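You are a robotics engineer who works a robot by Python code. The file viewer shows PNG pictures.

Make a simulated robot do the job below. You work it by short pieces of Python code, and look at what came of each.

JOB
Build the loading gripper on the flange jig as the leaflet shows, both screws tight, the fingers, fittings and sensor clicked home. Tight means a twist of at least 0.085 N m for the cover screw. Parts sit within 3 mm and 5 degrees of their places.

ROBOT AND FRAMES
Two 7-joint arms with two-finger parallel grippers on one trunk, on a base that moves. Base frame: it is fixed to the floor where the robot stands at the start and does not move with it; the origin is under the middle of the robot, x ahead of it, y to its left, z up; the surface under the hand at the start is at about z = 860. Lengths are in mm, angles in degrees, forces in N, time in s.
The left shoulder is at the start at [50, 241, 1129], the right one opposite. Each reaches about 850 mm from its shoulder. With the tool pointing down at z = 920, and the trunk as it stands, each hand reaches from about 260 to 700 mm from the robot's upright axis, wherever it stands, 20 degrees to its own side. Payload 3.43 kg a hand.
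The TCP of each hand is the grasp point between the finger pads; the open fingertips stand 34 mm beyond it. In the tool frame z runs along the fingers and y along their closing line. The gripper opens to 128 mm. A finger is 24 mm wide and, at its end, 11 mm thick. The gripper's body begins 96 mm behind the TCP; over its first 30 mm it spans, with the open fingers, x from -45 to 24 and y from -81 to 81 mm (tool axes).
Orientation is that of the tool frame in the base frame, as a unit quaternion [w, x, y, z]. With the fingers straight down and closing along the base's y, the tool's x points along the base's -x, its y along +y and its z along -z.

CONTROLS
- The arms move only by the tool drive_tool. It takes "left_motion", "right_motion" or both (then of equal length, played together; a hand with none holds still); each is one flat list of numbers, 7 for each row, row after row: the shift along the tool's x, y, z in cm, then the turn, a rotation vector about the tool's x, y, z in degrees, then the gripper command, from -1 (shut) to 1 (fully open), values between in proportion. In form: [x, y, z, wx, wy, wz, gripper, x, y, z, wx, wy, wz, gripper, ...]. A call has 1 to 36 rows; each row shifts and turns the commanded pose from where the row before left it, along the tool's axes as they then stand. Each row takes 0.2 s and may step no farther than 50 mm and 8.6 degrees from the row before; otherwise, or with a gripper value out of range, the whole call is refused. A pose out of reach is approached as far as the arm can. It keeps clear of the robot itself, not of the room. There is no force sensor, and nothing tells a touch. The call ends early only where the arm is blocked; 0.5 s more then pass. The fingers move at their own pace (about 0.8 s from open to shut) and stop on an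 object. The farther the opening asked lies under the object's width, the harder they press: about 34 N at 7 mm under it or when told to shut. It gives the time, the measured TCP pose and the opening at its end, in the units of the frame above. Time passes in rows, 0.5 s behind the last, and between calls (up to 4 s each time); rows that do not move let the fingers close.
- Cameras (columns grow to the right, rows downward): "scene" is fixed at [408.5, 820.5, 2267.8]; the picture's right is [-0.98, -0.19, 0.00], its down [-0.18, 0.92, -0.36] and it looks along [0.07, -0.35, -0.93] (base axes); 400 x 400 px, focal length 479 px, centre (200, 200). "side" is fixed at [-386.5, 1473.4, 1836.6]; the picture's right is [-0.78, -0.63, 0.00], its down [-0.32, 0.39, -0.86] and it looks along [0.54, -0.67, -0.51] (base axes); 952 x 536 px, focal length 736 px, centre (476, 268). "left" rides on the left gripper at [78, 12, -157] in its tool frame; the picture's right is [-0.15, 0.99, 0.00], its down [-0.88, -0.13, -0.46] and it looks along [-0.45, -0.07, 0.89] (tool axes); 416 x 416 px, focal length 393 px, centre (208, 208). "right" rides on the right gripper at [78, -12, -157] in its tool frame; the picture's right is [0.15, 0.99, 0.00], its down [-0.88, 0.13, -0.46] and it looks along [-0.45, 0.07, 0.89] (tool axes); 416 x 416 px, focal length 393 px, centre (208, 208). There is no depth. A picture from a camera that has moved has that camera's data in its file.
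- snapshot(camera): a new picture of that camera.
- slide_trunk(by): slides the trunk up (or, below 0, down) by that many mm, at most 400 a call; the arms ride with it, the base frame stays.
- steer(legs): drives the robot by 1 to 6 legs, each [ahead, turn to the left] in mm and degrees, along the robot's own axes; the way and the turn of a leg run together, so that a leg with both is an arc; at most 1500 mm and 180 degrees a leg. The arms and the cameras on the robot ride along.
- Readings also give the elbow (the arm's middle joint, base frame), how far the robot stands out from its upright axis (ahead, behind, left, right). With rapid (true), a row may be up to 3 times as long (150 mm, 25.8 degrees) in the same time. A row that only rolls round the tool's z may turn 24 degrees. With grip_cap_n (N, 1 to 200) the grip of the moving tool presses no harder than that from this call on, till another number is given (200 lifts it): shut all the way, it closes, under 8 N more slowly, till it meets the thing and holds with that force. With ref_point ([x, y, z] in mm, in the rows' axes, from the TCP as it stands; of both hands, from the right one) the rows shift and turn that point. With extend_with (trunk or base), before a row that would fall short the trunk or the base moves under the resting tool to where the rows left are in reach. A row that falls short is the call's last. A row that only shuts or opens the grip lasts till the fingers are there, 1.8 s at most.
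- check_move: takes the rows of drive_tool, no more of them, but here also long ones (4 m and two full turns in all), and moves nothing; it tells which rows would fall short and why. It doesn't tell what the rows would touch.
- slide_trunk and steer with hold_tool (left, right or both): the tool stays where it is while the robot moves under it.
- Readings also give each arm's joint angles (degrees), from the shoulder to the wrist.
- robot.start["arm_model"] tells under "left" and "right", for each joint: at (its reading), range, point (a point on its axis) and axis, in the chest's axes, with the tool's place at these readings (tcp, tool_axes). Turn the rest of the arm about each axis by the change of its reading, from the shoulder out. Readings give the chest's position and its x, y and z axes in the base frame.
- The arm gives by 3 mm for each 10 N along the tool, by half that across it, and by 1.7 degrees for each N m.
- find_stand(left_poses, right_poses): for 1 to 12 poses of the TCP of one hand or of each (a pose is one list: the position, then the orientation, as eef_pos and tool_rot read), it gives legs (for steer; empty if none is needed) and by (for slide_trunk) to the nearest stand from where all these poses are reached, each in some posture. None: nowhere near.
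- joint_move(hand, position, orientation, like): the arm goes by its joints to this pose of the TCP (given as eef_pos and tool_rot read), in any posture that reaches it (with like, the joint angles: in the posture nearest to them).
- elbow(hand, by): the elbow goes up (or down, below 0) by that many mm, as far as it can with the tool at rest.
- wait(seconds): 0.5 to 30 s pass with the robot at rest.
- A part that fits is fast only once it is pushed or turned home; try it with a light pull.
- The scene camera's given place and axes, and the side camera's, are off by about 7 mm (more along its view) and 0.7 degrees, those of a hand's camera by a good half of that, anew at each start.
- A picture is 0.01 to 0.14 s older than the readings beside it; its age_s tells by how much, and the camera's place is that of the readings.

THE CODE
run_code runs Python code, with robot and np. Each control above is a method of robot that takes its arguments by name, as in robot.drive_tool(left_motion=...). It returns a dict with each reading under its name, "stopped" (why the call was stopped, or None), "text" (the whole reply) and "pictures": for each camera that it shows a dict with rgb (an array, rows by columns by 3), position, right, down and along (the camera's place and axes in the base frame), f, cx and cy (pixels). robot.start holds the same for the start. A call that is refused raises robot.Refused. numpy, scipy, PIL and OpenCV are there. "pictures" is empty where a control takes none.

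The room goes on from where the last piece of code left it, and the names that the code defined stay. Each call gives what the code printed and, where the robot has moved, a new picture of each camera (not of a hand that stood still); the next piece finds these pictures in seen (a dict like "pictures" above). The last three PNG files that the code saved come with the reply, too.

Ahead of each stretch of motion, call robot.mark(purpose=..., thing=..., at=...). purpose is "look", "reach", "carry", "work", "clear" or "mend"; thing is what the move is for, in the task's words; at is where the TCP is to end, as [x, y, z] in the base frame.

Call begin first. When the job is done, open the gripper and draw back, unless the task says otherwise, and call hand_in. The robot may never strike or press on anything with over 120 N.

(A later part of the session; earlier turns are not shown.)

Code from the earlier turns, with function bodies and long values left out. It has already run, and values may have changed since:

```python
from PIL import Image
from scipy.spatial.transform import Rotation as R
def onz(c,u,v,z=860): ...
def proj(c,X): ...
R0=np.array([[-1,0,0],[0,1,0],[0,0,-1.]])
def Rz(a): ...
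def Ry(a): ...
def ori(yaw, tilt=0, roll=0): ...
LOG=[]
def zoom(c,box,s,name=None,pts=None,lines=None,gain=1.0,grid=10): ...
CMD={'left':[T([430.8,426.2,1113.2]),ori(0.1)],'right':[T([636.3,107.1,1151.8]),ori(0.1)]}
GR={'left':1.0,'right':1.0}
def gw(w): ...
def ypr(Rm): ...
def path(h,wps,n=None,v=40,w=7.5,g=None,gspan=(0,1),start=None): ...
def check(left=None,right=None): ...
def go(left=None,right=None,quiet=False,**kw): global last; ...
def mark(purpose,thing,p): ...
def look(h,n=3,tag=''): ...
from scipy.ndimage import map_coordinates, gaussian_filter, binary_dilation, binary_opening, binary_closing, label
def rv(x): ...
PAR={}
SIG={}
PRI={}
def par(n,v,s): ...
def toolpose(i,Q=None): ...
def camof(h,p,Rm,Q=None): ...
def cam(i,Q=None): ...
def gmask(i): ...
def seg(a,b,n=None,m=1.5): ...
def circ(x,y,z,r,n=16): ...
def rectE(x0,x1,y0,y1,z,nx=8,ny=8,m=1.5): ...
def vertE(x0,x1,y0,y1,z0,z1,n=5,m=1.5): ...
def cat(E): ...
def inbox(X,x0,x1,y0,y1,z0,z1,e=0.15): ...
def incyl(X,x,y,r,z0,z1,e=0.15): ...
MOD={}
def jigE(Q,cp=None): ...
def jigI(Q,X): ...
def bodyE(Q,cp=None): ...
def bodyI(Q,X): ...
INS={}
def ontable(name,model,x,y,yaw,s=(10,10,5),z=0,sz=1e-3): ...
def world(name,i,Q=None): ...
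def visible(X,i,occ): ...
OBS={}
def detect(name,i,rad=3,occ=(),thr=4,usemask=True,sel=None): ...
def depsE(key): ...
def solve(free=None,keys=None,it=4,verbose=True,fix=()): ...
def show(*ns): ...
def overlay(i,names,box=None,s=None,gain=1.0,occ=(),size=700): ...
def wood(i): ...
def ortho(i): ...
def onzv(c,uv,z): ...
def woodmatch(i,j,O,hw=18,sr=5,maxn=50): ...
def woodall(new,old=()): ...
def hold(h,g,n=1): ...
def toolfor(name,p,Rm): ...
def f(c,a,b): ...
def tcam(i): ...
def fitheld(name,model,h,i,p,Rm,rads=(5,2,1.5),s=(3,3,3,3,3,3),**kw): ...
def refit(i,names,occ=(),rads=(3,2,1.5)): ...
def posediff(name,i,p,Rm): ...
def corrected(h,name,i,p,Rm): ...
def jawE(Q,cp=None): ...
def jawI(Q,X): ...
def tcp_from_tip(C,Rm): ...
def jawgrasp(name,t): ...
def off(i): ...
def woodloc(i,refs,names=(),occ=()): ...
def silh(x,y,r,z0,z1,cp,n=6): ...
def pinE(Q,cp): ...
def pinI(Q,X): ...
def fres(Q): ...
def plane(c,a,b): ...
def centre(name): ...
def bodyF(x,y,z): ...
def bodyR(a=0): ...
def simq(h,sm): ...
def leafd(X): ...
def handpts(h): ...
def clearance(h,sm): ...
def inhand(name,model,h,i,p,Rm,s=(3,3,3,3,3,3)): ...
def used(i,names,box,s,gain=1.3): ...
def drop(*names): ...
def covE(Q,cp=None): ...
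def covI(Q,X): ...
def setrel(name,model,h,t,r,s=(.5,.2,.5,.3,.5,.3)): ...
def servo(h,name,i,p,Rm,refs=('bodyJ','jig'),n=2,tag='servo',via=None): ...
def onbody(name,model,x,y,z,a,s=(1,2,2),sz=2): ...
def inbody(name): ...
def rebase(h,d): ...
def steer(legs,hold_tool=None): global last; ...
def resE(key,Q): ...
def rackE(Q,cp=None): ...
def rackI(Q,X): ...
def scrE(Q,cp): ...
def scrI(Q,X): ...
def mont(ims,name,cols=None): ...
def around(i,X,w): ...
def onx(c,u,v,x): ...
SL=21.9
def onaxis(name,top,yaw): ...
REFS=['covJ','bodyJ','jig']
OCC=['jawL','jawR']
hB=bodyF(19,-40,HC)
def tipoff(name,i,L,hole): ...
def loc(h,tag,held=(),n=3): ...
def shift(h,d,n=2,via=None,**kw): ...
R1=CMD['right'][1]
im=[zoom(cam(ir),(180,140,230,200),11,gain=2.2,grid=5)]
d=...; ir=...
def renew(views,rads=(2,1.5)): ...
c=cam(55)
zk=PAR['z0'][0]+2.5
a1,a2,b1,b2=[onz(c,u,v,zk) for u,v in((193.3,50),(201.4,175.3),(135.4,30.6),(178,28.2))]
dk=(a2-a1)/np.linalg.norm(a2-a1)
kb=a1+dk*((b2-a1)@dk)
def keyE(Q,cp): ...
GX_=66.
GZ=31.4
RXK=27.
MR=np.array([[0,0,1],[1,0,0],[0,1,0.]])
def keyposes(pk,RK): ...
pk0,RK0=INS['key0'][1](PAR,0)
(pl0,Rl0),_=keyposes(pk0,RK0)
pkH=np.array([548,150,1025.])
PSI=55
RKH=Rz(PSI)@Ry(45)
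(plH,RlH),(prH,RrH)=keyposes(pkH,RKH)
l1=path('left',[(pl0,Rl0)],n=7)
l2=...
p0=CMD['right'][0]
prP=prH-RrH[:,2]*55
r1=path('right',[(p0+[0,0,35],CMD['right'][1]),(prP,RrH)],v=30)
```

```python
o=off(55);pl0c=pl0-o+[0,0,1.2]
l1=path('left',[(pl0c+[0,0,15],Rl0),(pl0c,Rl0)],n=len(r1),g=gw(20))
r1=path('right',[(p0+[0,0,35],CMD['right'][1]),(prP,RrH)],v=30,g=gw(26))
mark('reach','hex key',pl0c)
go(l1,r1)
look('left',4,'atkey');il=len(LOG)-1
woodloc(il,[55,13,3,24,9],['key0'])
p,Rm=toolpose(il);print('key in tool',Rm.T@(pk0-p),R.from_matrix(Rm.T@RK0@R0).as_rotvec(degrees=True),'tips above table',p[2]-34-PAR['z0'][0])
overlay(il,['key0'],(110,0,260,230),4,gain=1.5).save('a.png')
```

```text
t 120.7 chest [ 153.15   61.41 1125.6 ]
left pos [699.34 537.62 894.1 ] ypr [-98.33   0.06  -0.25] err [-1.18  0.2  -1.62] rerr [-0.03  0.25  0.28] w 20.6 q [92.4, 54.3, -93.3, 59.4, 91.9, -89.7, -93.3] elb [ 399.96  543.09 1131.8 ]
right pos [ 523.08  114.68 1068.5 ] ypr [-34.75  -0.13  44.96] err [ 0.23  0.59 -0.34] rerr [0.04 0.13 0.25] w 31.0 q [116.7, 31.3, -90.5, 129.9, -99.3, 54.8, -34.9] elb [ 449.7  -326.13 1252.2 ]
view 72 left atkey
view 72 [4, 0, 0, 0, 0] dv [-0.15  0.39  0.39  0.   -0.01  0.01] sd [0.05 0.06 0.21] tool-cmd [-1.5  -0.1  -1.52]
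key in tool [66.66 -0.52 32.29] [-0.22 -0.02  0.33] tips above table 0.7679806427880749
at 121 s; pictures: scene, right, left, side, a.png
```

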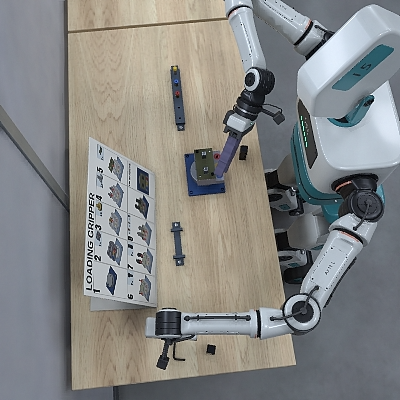

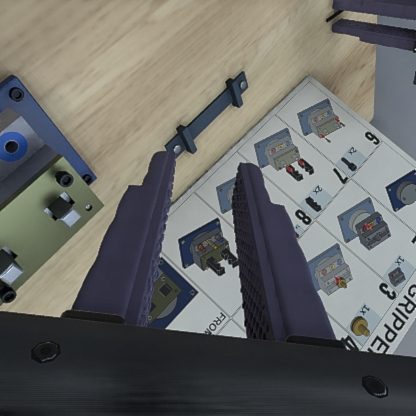

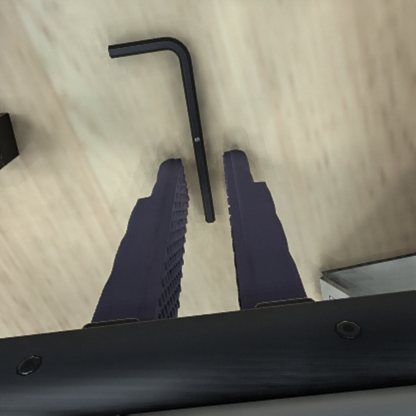

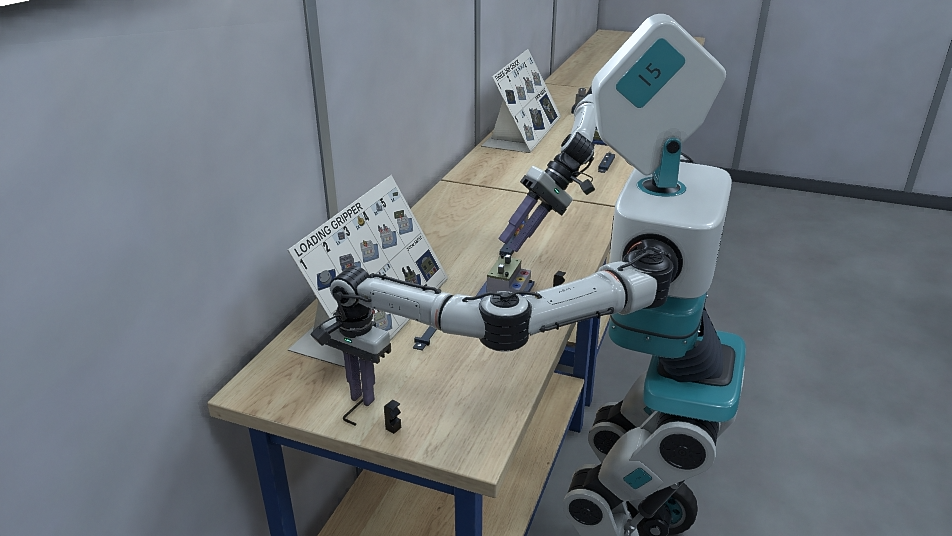

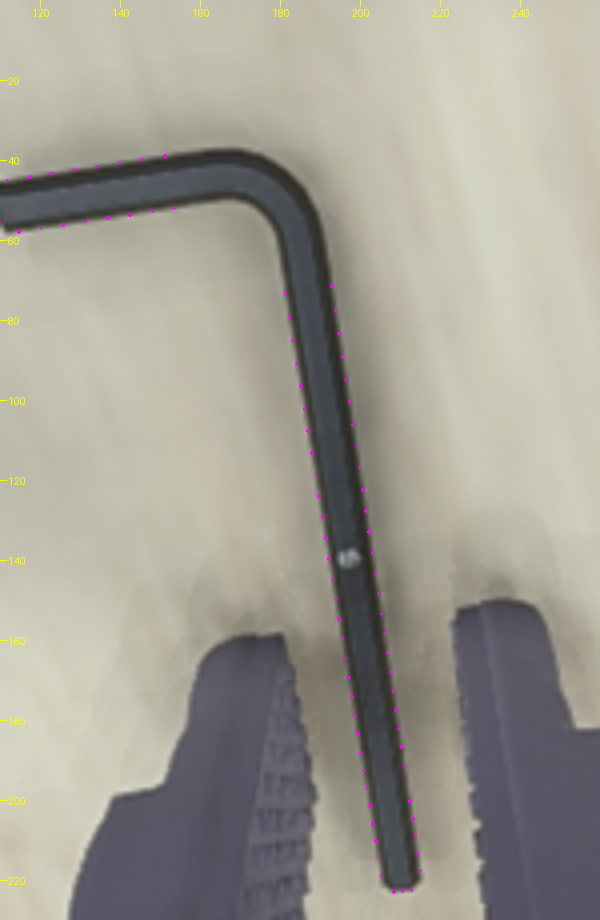

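```python
_path=path
def path(h,wps,n=None,v=40,w=7.5,g=None,gat=0.0,start=None):
    s=_path(h,wps,n=n,v=v,w=w,start=start)
    return s if g is None else [(p,Rm,g if (k+1)/len(s)>=gat else gg) for k,(p,Rm,gg) in enumerate(s)]
p1=CMD['left'][0]+Rm@[0,-0.4,0.9];R1=CMD['left'][1]
go([(p1,R1,GR['left'])]+[(p1,R1,-1)]*2,None)
look('left',3,'gripkey');i=len(LOG)-1
woodloc(i,[55,72],[])
fitheld('kL','key','left',i,pk0,RK0,s=(1,1,.5,3,1,.5),rads=(3,2,1.5))
mark('carry','hex key',p1+[0,0,20])
go(path('left',[(p1+[0,0,20],R1)],n=3),None)
look('left',3,'liftkey');i2=len(LOG)-1
fitheld('kL2','key','left',i2,*INS['kL'][1](PAR,i2),s=(1,1,1,3,1,1),rads=(3,2,1.5))
mont([overlay(k,['kL'],(90,10,260,240),4,gain=1.5) for k in (i,i2)],'a.png')
```

```text
t 121.8 chest [ 153.21   61.28 1125.6 ]
left pos [698.23 538.07 893.9 ] ypr [-98.33  -0.01  -0.16] err [-1.9   0.59 -0.92] rerr [0.04 0.16 0.28] w 4.3 q [92.3, 54.6, -93.3, 59.9, 91.8, -89.6, -93.1] elb [ 400.17  542.4  1131.5 ]
view 73 left gripkey
view 73 [7, 6] dv [ 0.13 -0.33 -0.39 -0.   -0.   -0.02] sd [0.08 0.12 0.18] tool-cmd [-1.8  -0.25 -1.04]
kL 59 res 0.07109941560028472 d [ 0.04  0.13 -0.01  0.16  0.22 -0.34] sd [0.07 0.1  0.48 1.65 0.96 0.15] rel [66.88  0.23 31.88]
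t 122.9 chest [ 153.24   61.38 1125.6 ]
left pos [699.78 536.65 914.3 ] ypr [-98.33   0.06  -0.25] err [-0.35 -0.83 -0.52] rerr [-0.03  0.25  0.28] w 4.3 q [94.2, 54.3, -92.4, 59.3, 91.6, -92.2, -93.4] elb [ 399.12  543.77 1137.2 ]
view 74 left liftkey
kL2 54 res 0.06355153598937201 d [-0.01  0.05  0.07  0.09  0.09  0.08] sd [0.08 0.11 0.84 1.97 0.97 0.15] rel [66.87  0.28 31.95]
at 123 s; pictures: scene, right, left, side, a.png
```

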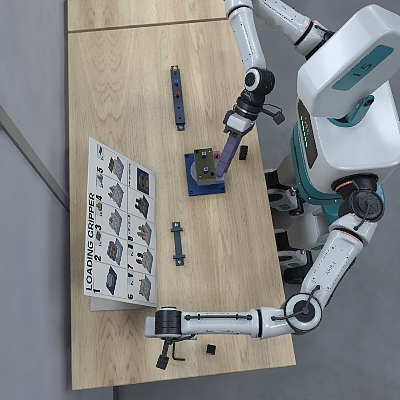

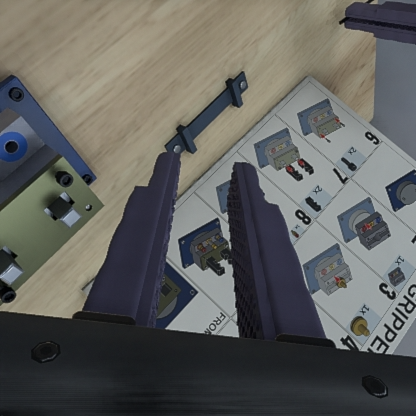

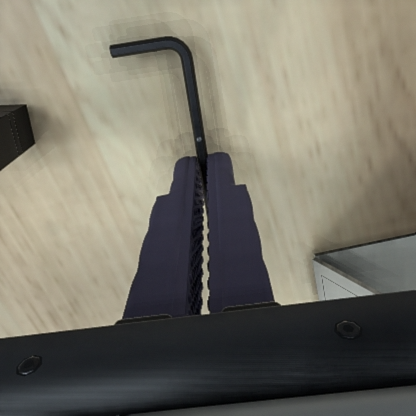

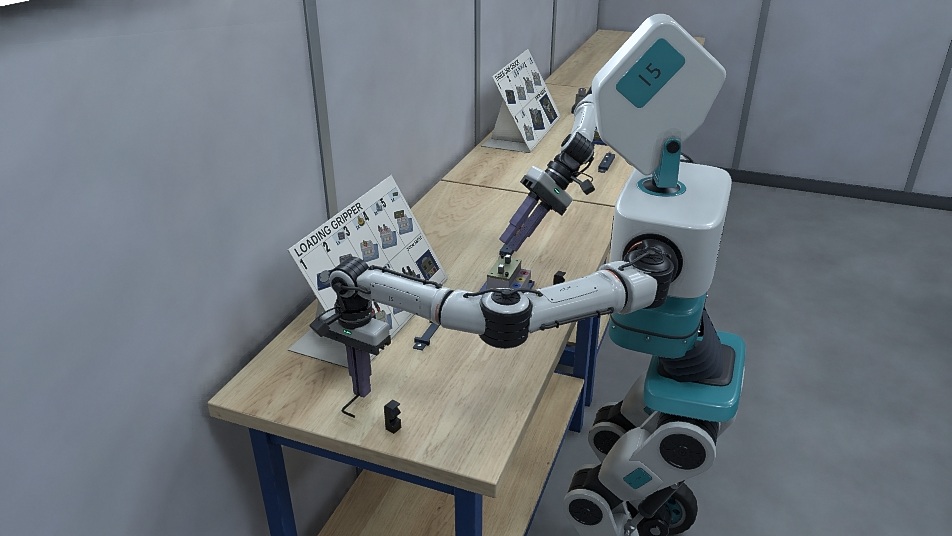

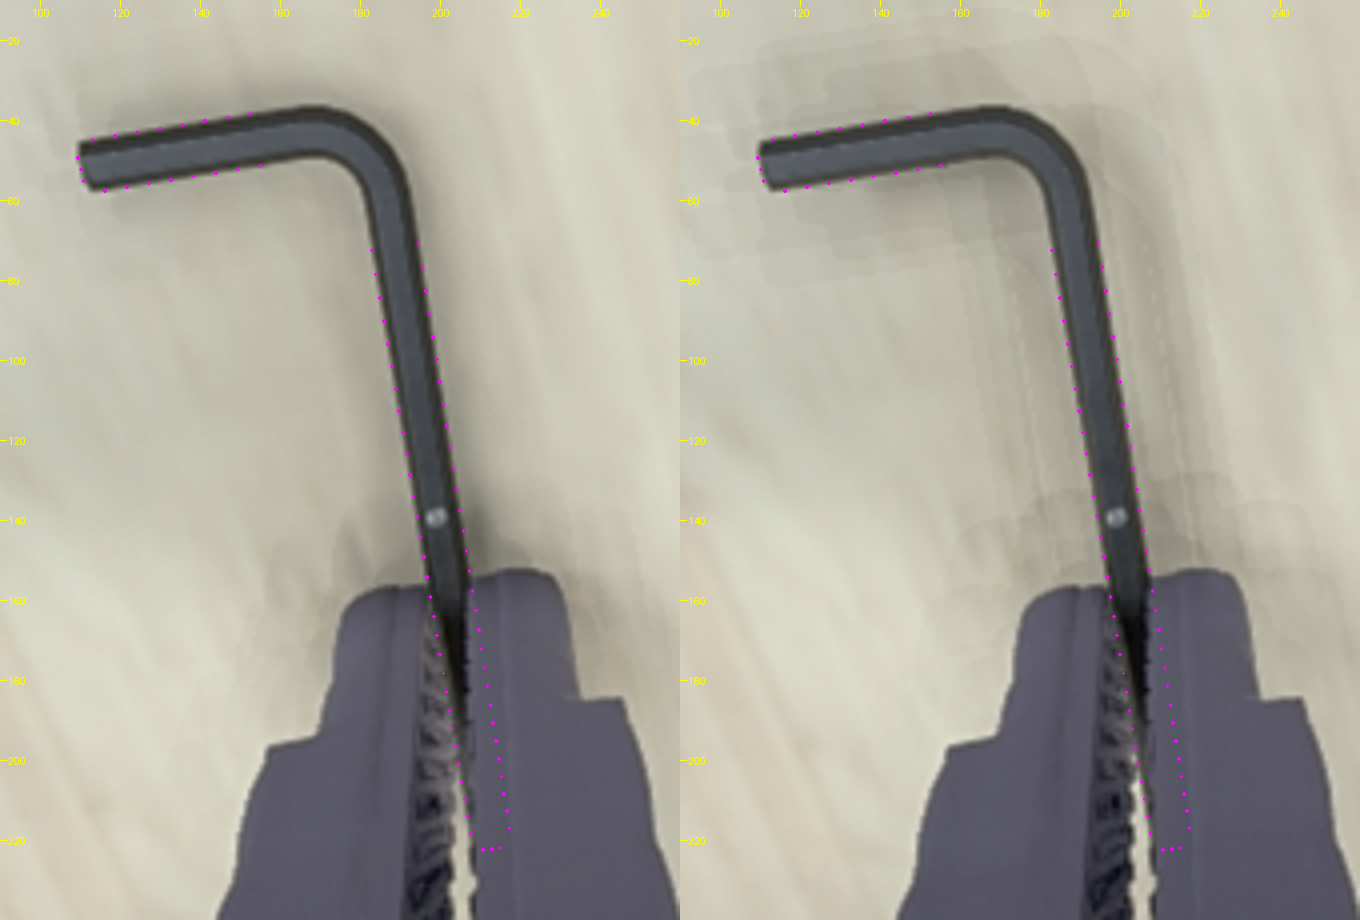

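```python
plH,RlH=toolfor('kL',pkH,RKH)
p0=CMD['left'][0]
l2=path('left',[(p0+[-4,-10,32],Rz(10)@Rl0),(np.array([660,440,985]),ori(-45,-8)),(np.array([615,290,1008]),ori(15,-28)),(plH,RlH)],v=36,w=7.6)
check(l2,None)
mark('carry','hex key',plH)
go(l2,None)
look('left',3,'hand1');il=len(LOG)-1;look('right',3,'hand1');ir=len(LOG)-1
check(None,path('right',[(prH,RrH)],n=4))
mont([overlay(il,['kL'],(0,0,416,340),2,gain=1.3),overlay(ir,['kL','covJ','bodyJ'],(0,0,416,340),2,gain=1.3)],'a.png')
```

```text
left (24, np.float64(20.0), np.float64(7.1))
every row is in reach
t 128.3 chest [ 153.45   60.69 1130.9 ]
left pos [ 588.93  207.27 1000.5 ] ypr [ 55.61 -45.43   0.4 ] err [0.61 0.16 0.03] rerr [-0.37  0.53  0.39] w 4.3 q [98.4, 45.0, -96.2, 82.3, 141.3, -89.1, 92.1] elb [ 431.81  508.05 1157.2 ]
view 75 left hand1
view 76 right hand1
right (4, np.float64(18.3), np.float64(0.0))
every row is in reach
at 128 s; pictures: scene, left, side, a.png
```

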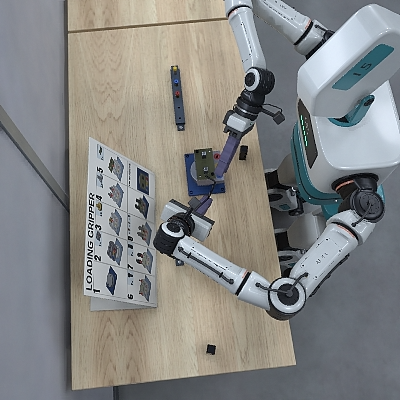

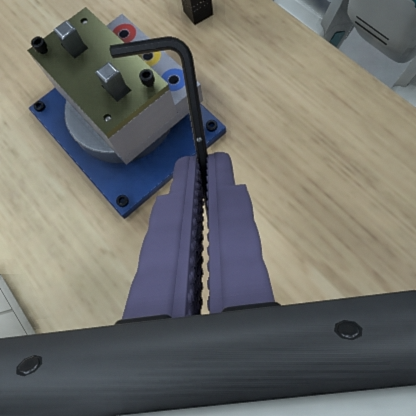

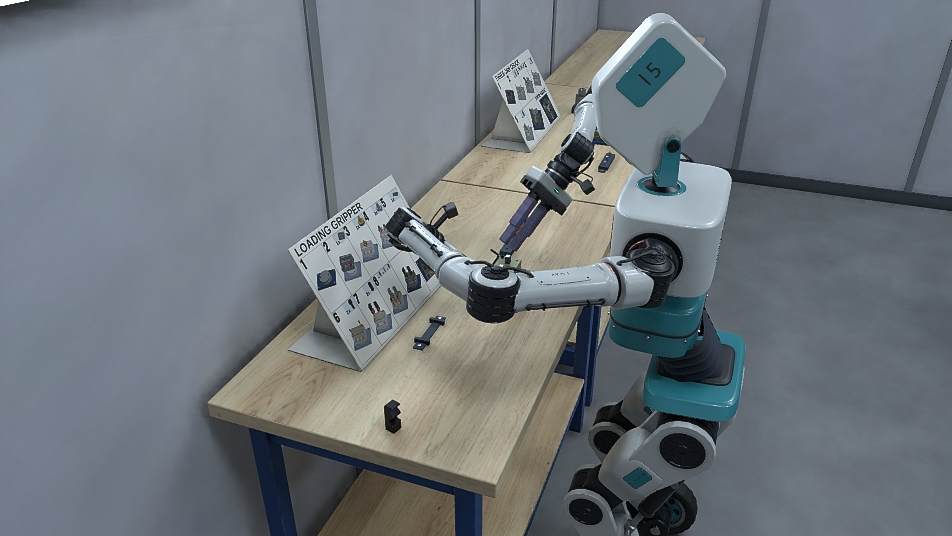

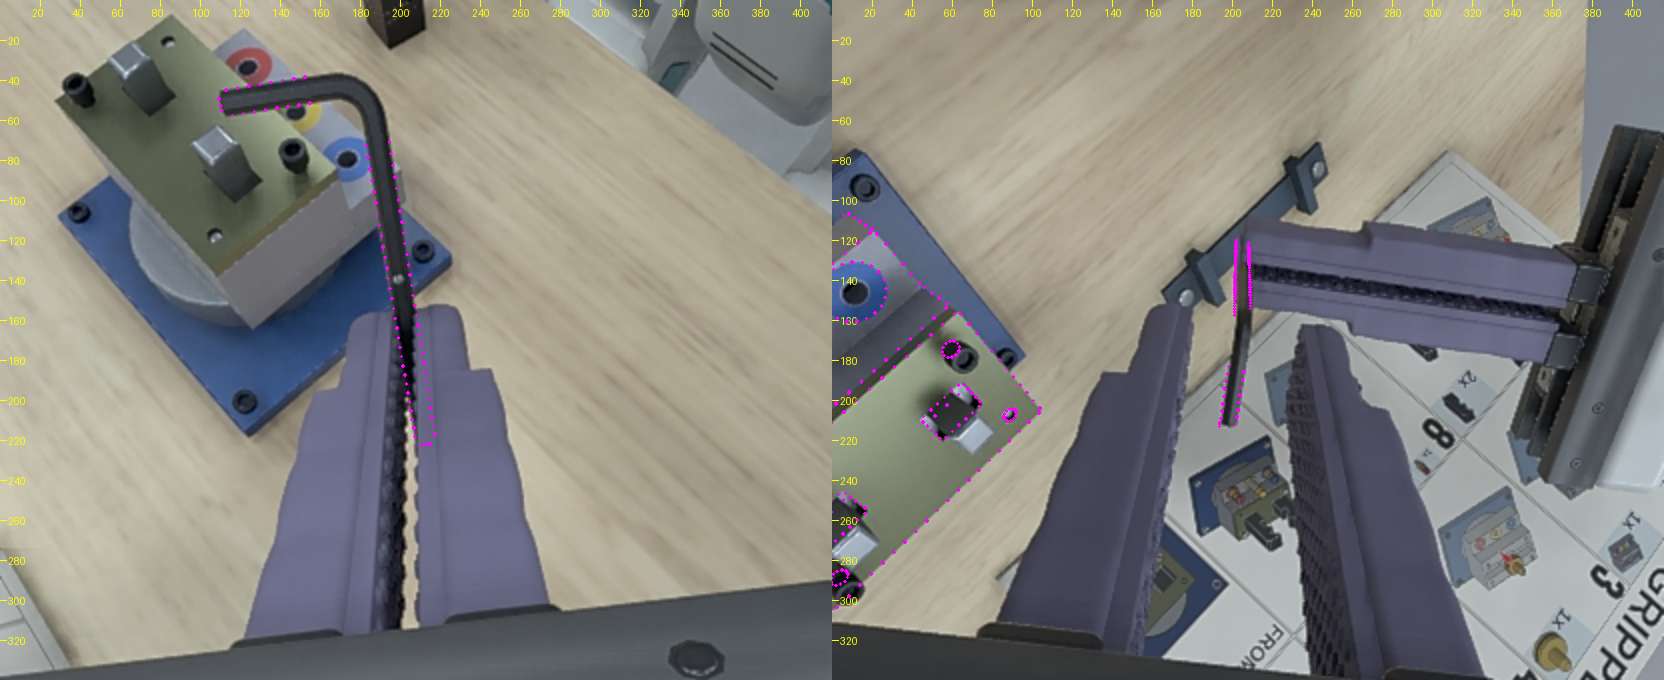

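```python
def both(tag,name,held):
    look('left',3,tag);a=len(LOG)-1;look('right',3,tag);b=len(LOG)-1;return a,b
def keyinright(name,il,ir):
    a,b=INS[name][1](PAR,il);p,Rm=toolpose(ir);t=Rm.T@(a-p);tip=Rm.T@(a+b@[PAR['d_key'][0],0,0]-p)
    print('bend',t,'tip',tip,'rot',R.from_matrix(Rm.T@b@MR).as_rotvec(degrees=True));return a,b
for i in (il,ir): refit(i,REFS,OCC)
inhand('kL3','key','left',il,*INS['kL'][1](PAR,il),s=(.3,.2,.5,2,.7,.3))
for rad in (2.5,1.5):
    for i in (il,ir): detect('kL3',i,rad)
    solve(['h_kL3','v%d'%il,'v%d'%ir],verbose=False)
show('h_kL3');a,b=keyinright('kL3',il,ir);drop('kL3')
def handpose(a,b,ir):
    _,(pr,Rr)=keyposes(a,b);p,Rm=toolpose(ir);cp,cR=LOG[ir]['cmd'];dR=Rr@Rm.T;return pr+(cp-p),dR@cR
p1,R1=handpose(a,b,ir)
mark('reach','hex key',p1)
go(None,path('right',[(p1,R1)],n=5,g=gw(18)))
il,ir=both('hand2','kL3',[])
for i in (il,ir): refit(i,REFS,OCC)
inhand('kL4','key','left',il,*INS['kL3'][1](PAR,il),s=(.3,.2,.5,2,.7,.3))
for rad in (2.5,1.5):
    for i in (il,ir): detect('kL4',i,rad)
    solve(['h_kL4','v%d'%il,'v%d'%ir],verbose=False)
show('h_kL4');a,b=keyinright('kL4',il,ir);drop('kL4')
mont([overlay(il,['kL4'],(90,0,290,240),3.5,gain=1.3),overlay(ir,['kL4'],(120,110,320,320),4,gain=1.3)],'a.png')
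```

```text
view 75 {'covJ': (152, 0.2), 'bodyJ': (130, 0.27), 'jig': (67, 0.27)} dv [-0.08  1.42  0.12  0.06  0.1  -0.03] sd [0.13 0.14 0.22] tool-cmd [ 1.32  0.8  -0.09]
view 76 {'covJ': (96, 0.13), 'bodyJ': (41, 0.1), 'jig': (21, 0.14)} dv [-0.37  0.15  0.26 -0.03  0.01  0.01] sd [0.2  0.15 0.26] tool-cmd [-0.59 -0.45  1.33]
h_kL3 [-0.09  0.07  0.43  0.58 -0.78  0.02] +- [0.06 0.07 0.23 0.29 0.14 0.09]
bend [-1.71  0.7  64.26] tip [ -1.71   1.01 156.1 ] rot [-0.2   0.   -0.43]
t 129.6 chest [ 153.35   60.72 1130.7 ]
right pos [ 547.28  147.64 1028.8 ] ypr [-34.11   0.1   45.21] err [-0.15  0.77  0.01] rerr [0.12 0.16 0.59] w 17.9 q [110.4, 24.4, -95.3, 124.6, -110.1, 52.3, -32.3] elb [ 474.43 -286.95 1229.5 ]
view 77 left hand2
view 78 right hand2
view 77 {'covJ': (148, 0.23), 'bodyJ': (98, 0.33), 'jig': (66, 0.24)} dv [ 0.22  1.1   0.61 -0.01  0.09 -0.03] sd [0.13 0.15 0.24] tool-cmd [1.29 0.57 0.13]
view 78 {'covJ': (75, 0.19), 'bodyJ': (7, 0.23), 'jig': (15, 0.13)} dv [ 0.43 -0.62  0.85 -0.06 -0.03  0.01] sd [0.25 0.1  0.31] tool-cmd [-0.05 -0.58  0.74]
h_kL4 [-0.03 -0.04  0.1  -0.58  0.36 -0.  ] +- [0.07 0.1  0.25 0.26 0.13 0.1 ]
bend [ 0.32 -0.14  6.43] tip [ 0.   -0.1  98.27] rot [-0.02 -0.2   0.87]
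at 130 s; pictures: scene, right, side, a.png
```

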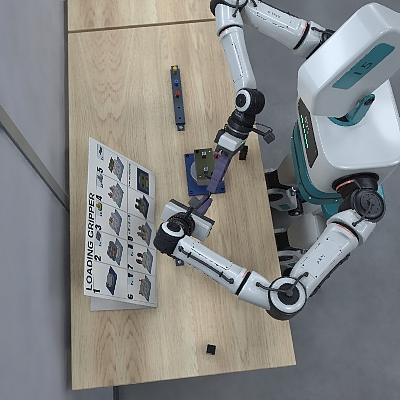

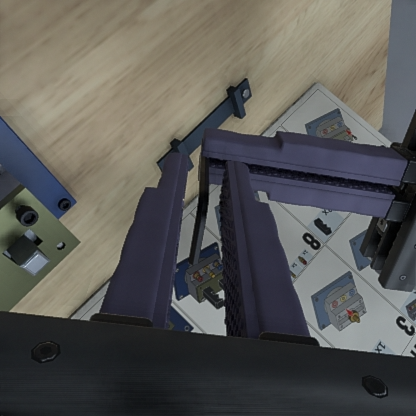

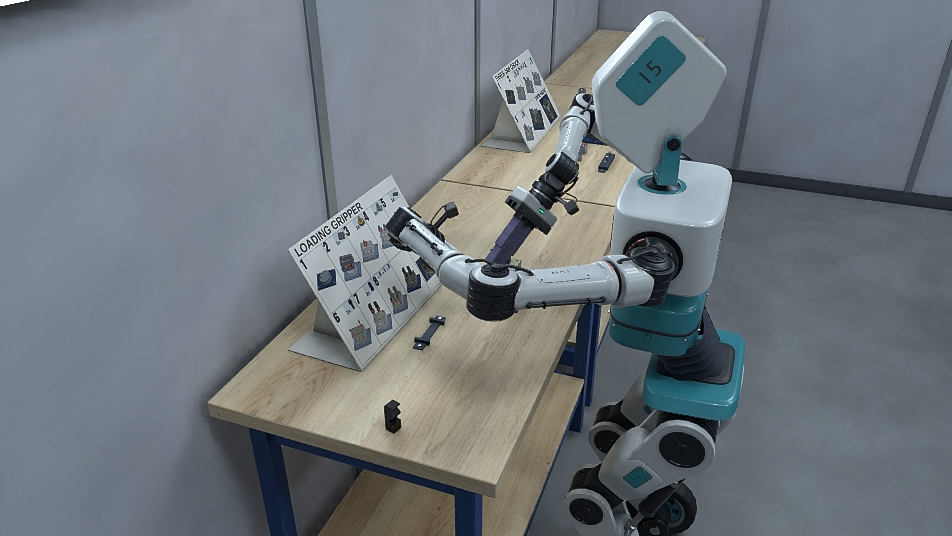

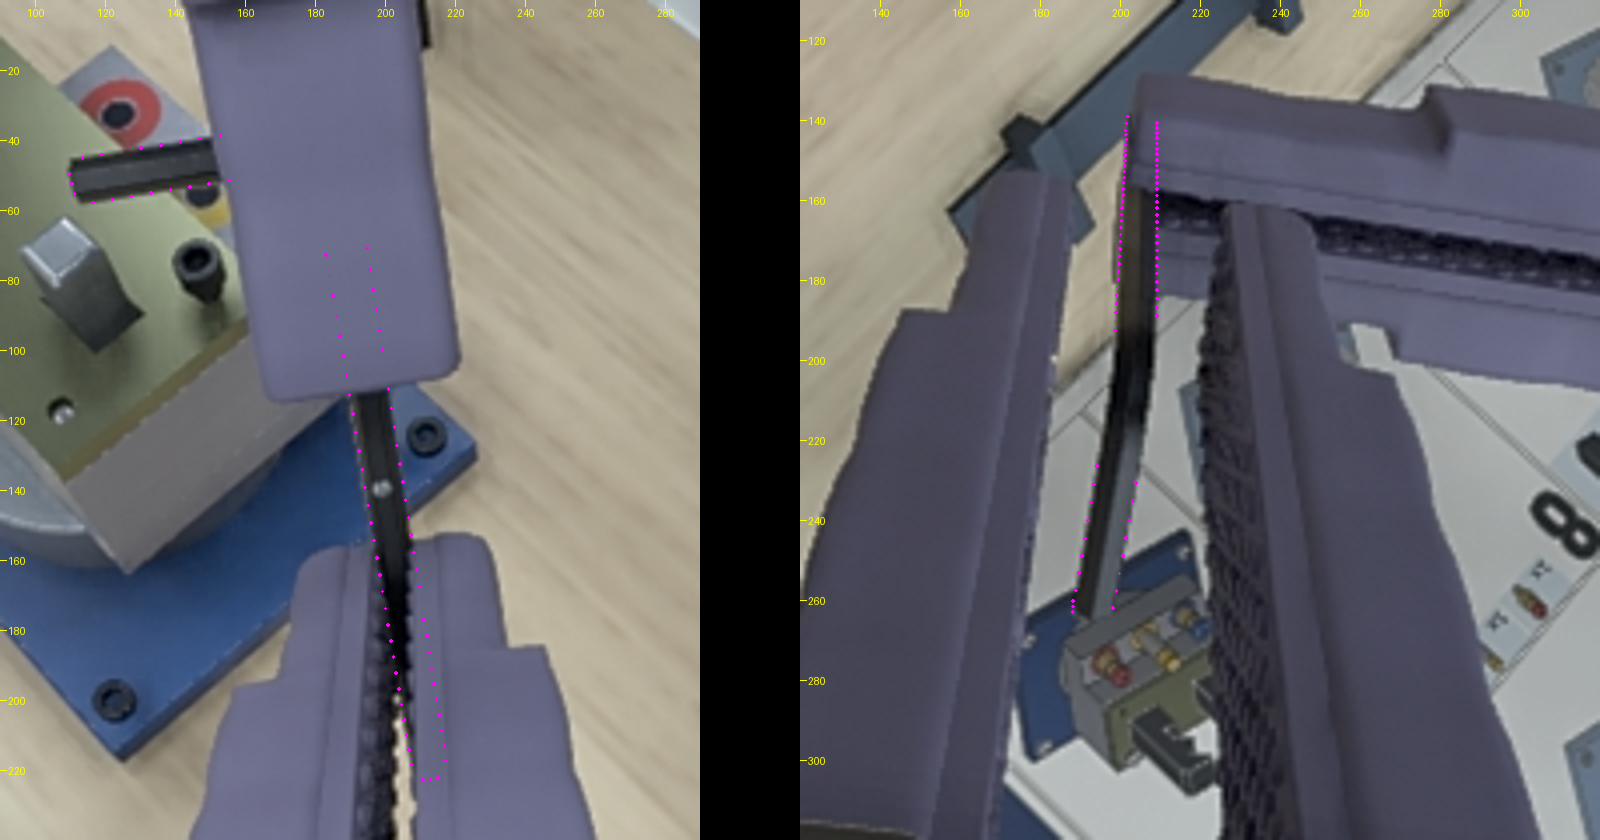

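```python
go(None,hold('right',-1,2))
assert 3<last['right_grip_width']<6.5
mark('clear','hex key',CMD['left'][0])
go(hold('left',gw(24),1),None)
il,ir=both('hand3','',[])
for i in (il,ir): refit(i,REFS,OCC)
t=toolpose(78);inhand('kR','key','right',78,a,b,s=(.5,.3,.5,.3,.7,.5))
for rad in (2.5,1.5):
    for i in (il,ir): detect('kR',i,rad)
    solve(['h_kR','v%d'%il,'v%d'%ir],verbose=False)
show('h_kR');keyinright('kR',ir,ir);drop('kR')
mont([overlay(il,['kR'],(90,0,290,240),3.5,gain=1.3),overlay(ir,['kR'],(150,110,260,280),5,gain=1.3)],'a.png')
```

```text
t 130.6 chest [ 153.23   60.65 1130.7 ]
right pos [ 547.16  147.58 1028.8 ] ypr [-34.15   0.21  45.23] err [-0.28  0.71  0.01] rerr [0.08 0.06 0.54] w 4.6 q [110.4, 24.4, -95.3, 124.6, -110.1, 52.3, -32.3] elb [ 474.43 -286.95 1229.5 ]
t 131.4 chest [ 153.23   60.65 1130.7 ]
left pos [ 588.2   206.24 1000.4 ] ypr [ 55.42 -44.98   0.3 ] err [-0.12 -0.87 -0.07] rerr [-0.04  0.22  0.27] w 24.4 q [98.5, 45.0, -96.3, 82.5, 141.0, -88.9, 92.1] elb [ 431.81  508.05 1157.2 ]
view 79 left hand3
view 80 right hand3
view 79 {'covJ': (156, 0.21), 'bodyJ': (99, 0.32), 'jig': (58, 0.24)} dv [ 0.22  1.15  0.46 -0.02  0.09 -0.04] sd [0.13 0.16 0.24] tool-cmd [ 1.25  0.64 -0.02]
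view 80 {'covJ': (75, 0.14), 'bodyJ': (8, 0.17), 'jig': (15, 0.13)} dv [ 0.45 -0.12  0.59 -0.04 -0.01  0.01] sd [0.25 0.1  0.31] tool-cmd [-0.2   0.    0.52]
h_kR [-0.2   0.09 -0.16  0.14 -0.15 -0.58] +- [0.21 0.15 0.25 0.12 0.11 0.43]
bend [ 0.12 -0.05  6.27] tip [-0.44 -0.22 98.11] rot [ 0.11 -0.35  0.29]
at 131 s; pictures: scene, right, left, side, a.png
```

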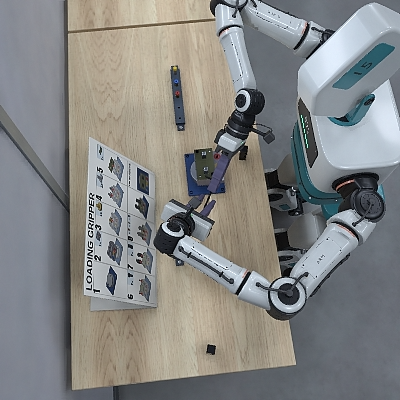

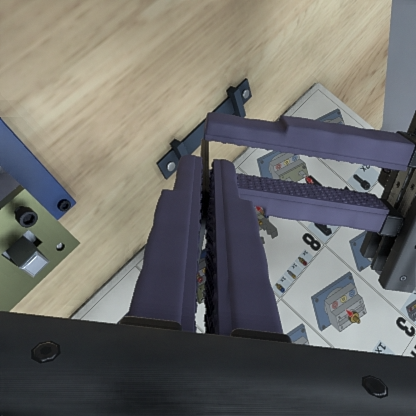

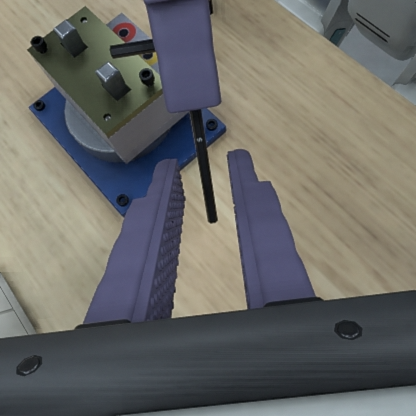

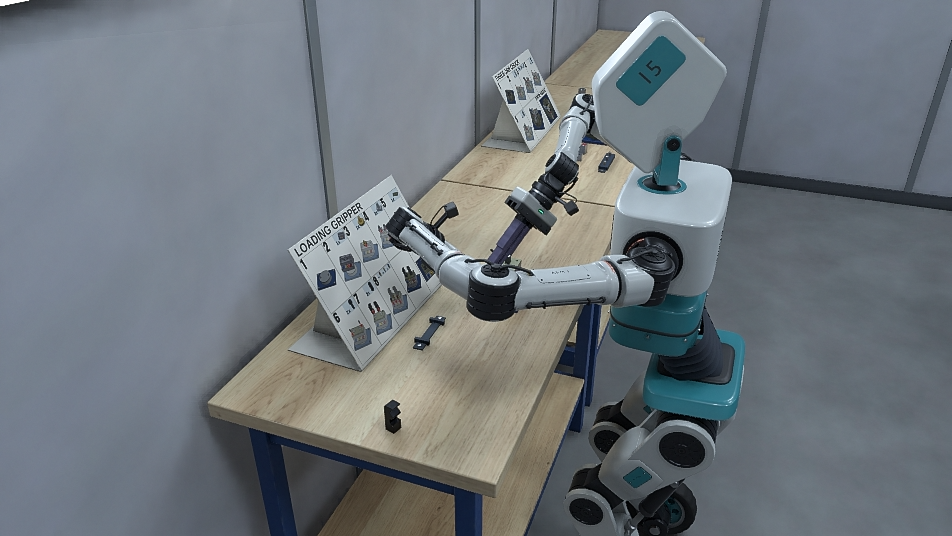

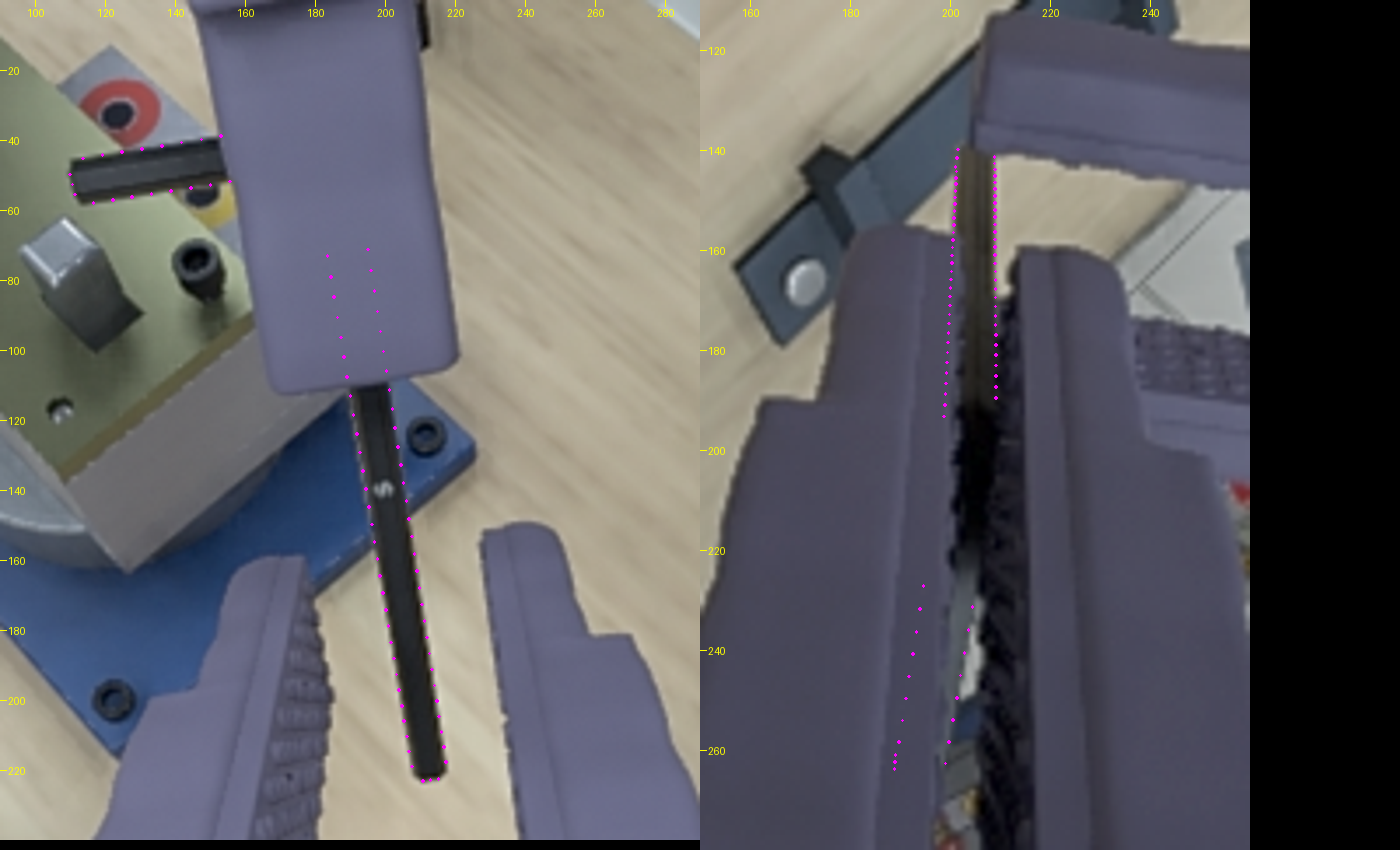

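```python
def render_head(c,top,ang,u0,v0,w,af=2.7,af0=3.0,ch=.6,D=3.5,rh=4.8,hh=5.6,ss=4):
    g=(np.arange(2*w*ss)+.5)/ss;U,Vv=np.meshgrid(u0-w+g,v0-w+g)
    d=c['along']+((U-208)/393.1)[...,None]*c['right']+((Vv-208)/393.1)[...,None]*c['down'];o=c['position']-top
    at=lambda z:o[:2]+d[...,:2]*((z-o[2])/d[...,2])[...,None]
    N=np.c_[np.cos(np.radians(ang+30+60*np.arange(6))),np.sin(np.radians(ang+30+60*np.arange(6)))]
    hx=lambda P:(P@N.T).max(-1);P0,P1,P2=at(0),at(-ch),at(-D)
    L=np.zeros(U.shape,int);r0=np.linalg.norm(P0,axis=-1)
    L[r0<rh-.45]=1;ins=hx(P0)<af0
    k1=(P1@N.T).argmax(-1);k2=(P2@N.T).argmax(-1)
    L[ins]=2;m=ins&(hx(P2)>af);L[m]=3+k2[m];m=ins&(hx(P1)>af);L[m]=9+k1[m]
    return L,r0
def hexfit(i,top,angs=np.arange(0,60,3.),free=True,sig=.65,verbose=True,**kw):
    c=cam(i);u0,v0=np.round(proj(c,top)).astype(int);w=10
    I=c['rgb'][v0-w:v0+w,u0-w:u0+w].astype(float).mean(2)
    def cost(a,dx,dy,ret=False,**k2):
        L,r0=render_head(c,top+[dx,dy,0],a,u0,v0,w,**{**kw,**k2})
        A=np.stack([gaussian_filter((L==k).astype(float),sig*4).reshape(2*w,4,2*w,4).mean((1,3)) for k in range(15)],-1)
        m=r0.reshape(2*w,4,2*w,4).mean((1,3))<3.9;X=np.c_[A[m]];mu=I[m].mean()
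        x=np.linalg.solve(X.T@X+1e-3*np.eye(15),X.T@(I[m]-mu));e=X@x+mu-I[m]
        return (A@x+mu,I,m) if ret else np.sqrt((e**2).mean())
    from scipy.optimize import minimize
    out=[]
    for a in angs:
        s=minimize(lambda x:cost(a,x[0],x[1]),[0,0],method='Nelder-Mead',options=dict(initial_simplex=[[0,0],[.3,0],[0,.3]],xatol=.04,fatol=.01,maxfev=25));out.append((a,s.fun,*s.x))
    out=np.array(out);b=out[out[:,1].argmin()]
    f=np.fft.rfft(out[:,1]);ah=(np.degrees(-np.angle(-f[1]))/6)%60
    if verbose: print('view',i,'best',b,'harmonic',round(ah,1),'curve',np.round(out[:,1],1).tolist())
    return b,cost(b[0],b[2],b[3],True)
hA=bodyF(-19,40,47.9);hB=bodyF(19,-40,47.9)
ims=[]
for i,top in ((64,onz(cam(64),203.4,190.5,hA[2]+9.6)),(71,onz(cam(71),204.7,180,hB[2]+9.6)),(71,hA+[0,0,9.6])):
    for kw in (dict(),dict(af=2.75,af0=2.76,ch=.01)):
        b,(M_,I,m)=hexfit(i,top,angs=np.arange(0,60,5.),**kw)
        ims+=[Image.fromarray(np.clip(x*m*3,0,255).astype(np.uint8)).resize((200,200),Image.BICUBIC).convert('RGB') for x in (I,M_)]
    print(top,top-hA,top-hB)
mont(ims,'a.png',4)
```

```text
view 64 best [10.    6.28  0.03  0.05] harmonic 9.8 curve [6.4, 6.4, 6.3, 6.5, 6.5, 6.5, 6.7, 6.8, 6.8, 6.8, 6.7, 6.6]
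view 64 best [15.    7.02  0.09 -0.05] harmonic 8.2 curve [7.1, 7.1, 7.2, 7.0, 7.0, 7.6, 7.6, 7.8, 7.8, 7.6, 7.6, 7.1]
[550.25  92.52 947.34] [-0.23  0.22  9.6 ] [-39.62  79.54   9.6 ]
view 71 best [ 5.    6.72 -0.06  0.19] harmonic 10.7 curve [7.0, 6.7, 6.9, 6.8, 6.9, 7.1, 7.3, 7.3, 7.5, 7.4, 7.3, 7.1]
view 71 best [10.    7.54 -0.07  0.21] harmonic 4.7 curve [7.7, 7.7, 7.5, 7.9, 8.0, 8.1, 8.3, 8.5, 8.2, 8.2, 7.9, 7.8]
[589.81  13.06 947.34] [ 39.33 -79.25   9.6 ] [-0.06  0.07  9.6 ]
view 71 best [10.    4.35 -0.18 -0.01] harmonic 7.9 curve [4.5, 4.4, 4.4, 4.4, 4.4, 4.6, 4.7, 4.7, 4.7, 4.7, 4.5, 4.5]
view 71 best [10.    4.8  -0.33 -0.09] harmonic 7.5 curve [5.0, 4.9, 4.8, 4.9, 5.1, 5.1, 5.1, 5.1, 5.2, 5.1, 5.0, 5.0]
[550.48  92.31 947.34] [0.  0.  9.6] [-39.39  79.32   9.6 ]
at 131 s; pictures: a.png
```

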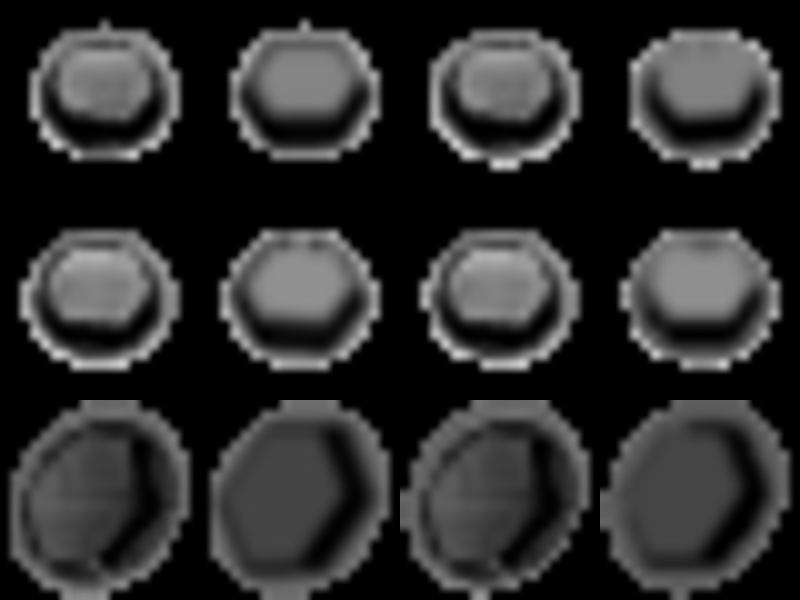

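```python
def render_head(c,top,ang,u0,v0,w,af=2.7,rc=3.2,ch=.6,D=3.5,rh=4.8,ss=4):
    g=(np.arange(2*w*ss)+.5)/ss;U,Vv=np.meshgrid(u0-w+g,v0-w+g)
    d=c['along']+((U-208)/393.1)[...,None]*c['right']+((Vv-208)/393.1)[...,None]*c['down'];o=c['position']-top
    at=lambda z:o[:2]+d[...,:2]*((z-o[2])/d[...,2])[...,None]
    N=np.c_[np.cos(np.radians(ang+30+60*np.arange(6))),np.sin(np.radians(ang+30+60*np.arange(6)))]
    hx=lambda P:(P@N.T).max(-1);P0,P1,P2=at(0),at(-ch),at(-D);r0=np.linalg.norm(P0,axis=-1)
    sm=lambda x:np.clip(x/.13+.5,0,1)
    ins=np.maximum(sm(rc-r0),sm(af-hx(P0)));cone=ins*sm(hx(P1)-af)*sm(rc-r0);wall=(ins-cone)*sm(hx(P2)-af);fl=ins-cone-wall
    n2=N[(P2@N.T).argmax(-1)];n1=P0/(r0[...,None]+1e-9)
    return np.stack([1-ins,fl,fl*P2[...,0]/3,fl*P2[...,1]/3,wall,wall*n2[...,0],wall*n2[...,1],cone,cone*n1[...,0],cone*n1[...,1]],-1),r0
def hexcost(i,top,a,ret=False,sig=.6,us=.5,**kw):
    c=cam(i) if isinstance(i,int) else i;u0,v0=np.round(proj(c,top)).astype(int);w=10
    I=c['rgb'][v0-w:v0+w,u0-w:u0+w].astype(float).mean(2)
    L,r0=render_head(c,top,a,u0,v0,w,**kw)
    A=gaussian_filter(L,(sig*4,sig*4,0)).reshape(2*w,4,2*w,4,-1).mean((1,3));A=A+us*(A-gaussian_filter(A,(1.2,1.2,0)))
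    m=np.clip((4.1-r0.reshape(2*w,4,2*w,4).mean((1,3)))/.5,0,1);X=A.reshape(-1,A.shape[-1])*m.reshape(-1,1);mu=(I*m).sum()/m.sum();y=((I-mu)*m).ravel()
    x=np.linalg.solve(X.T@X+1e-2*np.eye(X.shape[1]),X.T@y);e=X@x-y
    return (A@x+mu,I,m) if ret else np.sqrt((e**2).sum()/(m**2).sum())
from scipy.optimize import minimize
cases=[(cam(64),onz(cam(64),203.4,190.5,hA[2]+9.6)),(cam(71),onz(cam(71),204.7,180,hB[2]+9.6)),(cam(71),hA+[-.2,0,9.6])]
best=None
for a0 in (8,38):
    def F(x):
        kw=dict(af=x[0],rc=x[1],ch=abs(x[2]),D=x[3],sig=abs(x[4]),us=x[5])
        return sum(hexcost(c,t+[x[8+2*k],x[9+2*k],0],10*x[6+(k==1)],**kw) for k,(c,t) in enumerate(cases))
    s=minimize(F,[2.7,3.2,.6,3.5,.5,.6,a0/10,a0/10]+[0]*6,method='Powell',options=dict(xtol=.02,ftol=.003,maxfev=900));print(s.fun,s.x)
    if best is None or s.fun<best.fun: best=s
x=best.x;HK=dict(af=x[0],rc=x[1],ch=abs(x[2]),D=x[3],sig=abs(x[4]),us=x[5]);ims=[]
for k,(c,t) in enumerate(cases):
    t=t+[x[8+2*k],x[9+2*k],0];print([round(hexcost(c,t,a,**HK),1) for a in range(0,60,5)])
    M_,I,m=hexcost(c,t,10*x[6+(k==1)],True,**HK);ims+=[Image.fromarray(np.clip(z*(m>0)*3,0,255).astype(np.uint8)).resize((240,240),Image.BICUBIC).convert('RGB') for z in (I,M_)]
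mont(ims,'a.png',6)
```

```text
10.907115668714596 [ 2.56  3.23 -0.36  2.79 -0.4   2.65  0.41  0.44  0.1  -0.05 -0.03  0.11  0.1   0.01]
10.894763760288422 [ 2.55  3.23  0.4   2.8   0.43  2.85 12.41  6.53  0.11 -0.05 -0.03  0.11  0.11  0.01]
[np.float64(4.3), np.float64(4.2), np.float64(4.4), np.float64(4.6), np.float64(4.9), np.float64(5.2), np.float64(5.3), np.float64(5.4), np.float64(5.3), np.float64(5.1), np.float64(4.9), np.float64(4.6)]
[np.float64(4.1), np.float64(3.9), np.float64(4.2), np.float64(4.9), np.float64(5.5), np.float64(5.9), np.float64(6.2), np.float64(6.3), np.float64(6.1), np.float64(5.8), np.float64(5.3), np.float64(4.6)]
[np.float64(2.9), np.float64(2.8), np.float64(3.0), np.float64(3.4), np.float64(3.7), np.float64(3.9), np.float64(4.0), np.float64(4.1), np.float64(4.0), np.float64(3.8), np.float64(3.5), np.float64(3.2)]
at 131 s; pictures: a.png
```

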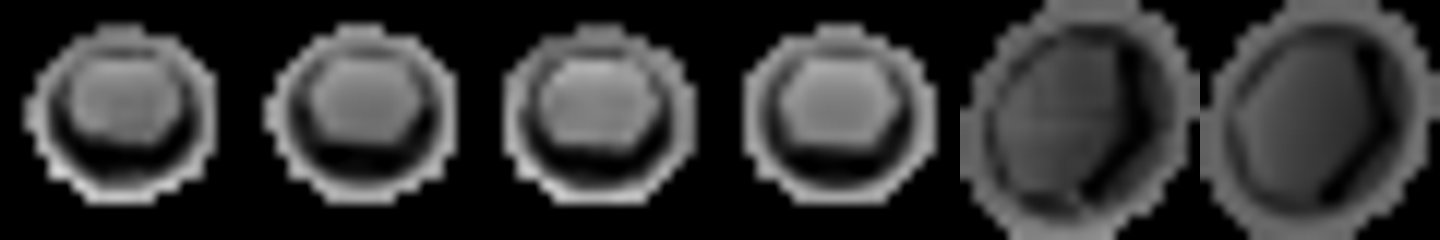

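```python
KT=np.array([-0.3,-0.15,98.1])
pl=CMD['left'][0]-CMD['left'][1][:,2]*55
l_=path('left',[(pl,CMD['left'][1])],n=3)
mark('clear','hex key',pl)
go(l_,None)
topA=hA+[-.1,.1,9.6];topB=hB+[0,.1,9.6]
Rk=ori(63,0);ph=topA+[0,0,3]-Rk@KT
p0,R0r=CMD['right']
wps=[(np.array([548,128,1052]),ori(0,0,24)),(ph+[0,6,10],ori(50,0,2)),(ph,Rk)]
r_=path('right',wps,v=30,w=7.8)
print([np.round(p+Rm@KT).tolist() for p,Rm,_ in r_])
def roll(h,total,step=22.,dz=0.,start=None,tip=None):
    p,Rm=start or CMD[h];n=int(np.ceil(abs(total)/step+(0.8 if abs(total)>2*step else 0)));k=np.minimum(np.minimum(np.arange(n)+1,n-np.arange(n)),1.6);u=np.cumsum(k)/k.sum()
    return [(p+[0,0,dz*x],Rm@Rz(total*x),GR[h]) for x in u]
check(None,r_+roll('right',320,start=(ph,Rk)))
```

```text
t 132.4 chest [ 153.23   60.65 1130.6 ]
left pos [ 611.36  239.94 1039.6 ] ypr [ 55.33 -45.24   0.31] err [0.74 1.11 0.12] rerr [-0.25  0.37  0.17] w 24.4 q [101.1, 43.7, -94.3, 72.8, 142.1, -98.2, 90.0] elb [ 437.54  502.53 1174.3 ]
[[584.0, 202.0, 960.0], [578.0, 198.0, 961.0], [570.0, 193.0, 962.0], [563.0, 186.0, 963.0], [556.0, 178.0, 963.0], [549.0, 170.0, 963.0], [547.0, 161.0, 962.0], [545.0, 152.0, 962.0], [544.0, 143.0, 961.0], [544.0, 133.0, 961.0], [544.0, 124.0, 961.0], [545.0, 114.0, 961.0], [547.0, 105.0, 960.0], [549.0, 98.0, 959.0], [550.0, 94.0, 953.0], [550.0, 92.0, 950.0]]
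right (32, np.float64(6.2), np.float64(21.0))
every row is in reach
at 132 s; pictures: scene, left, side
```

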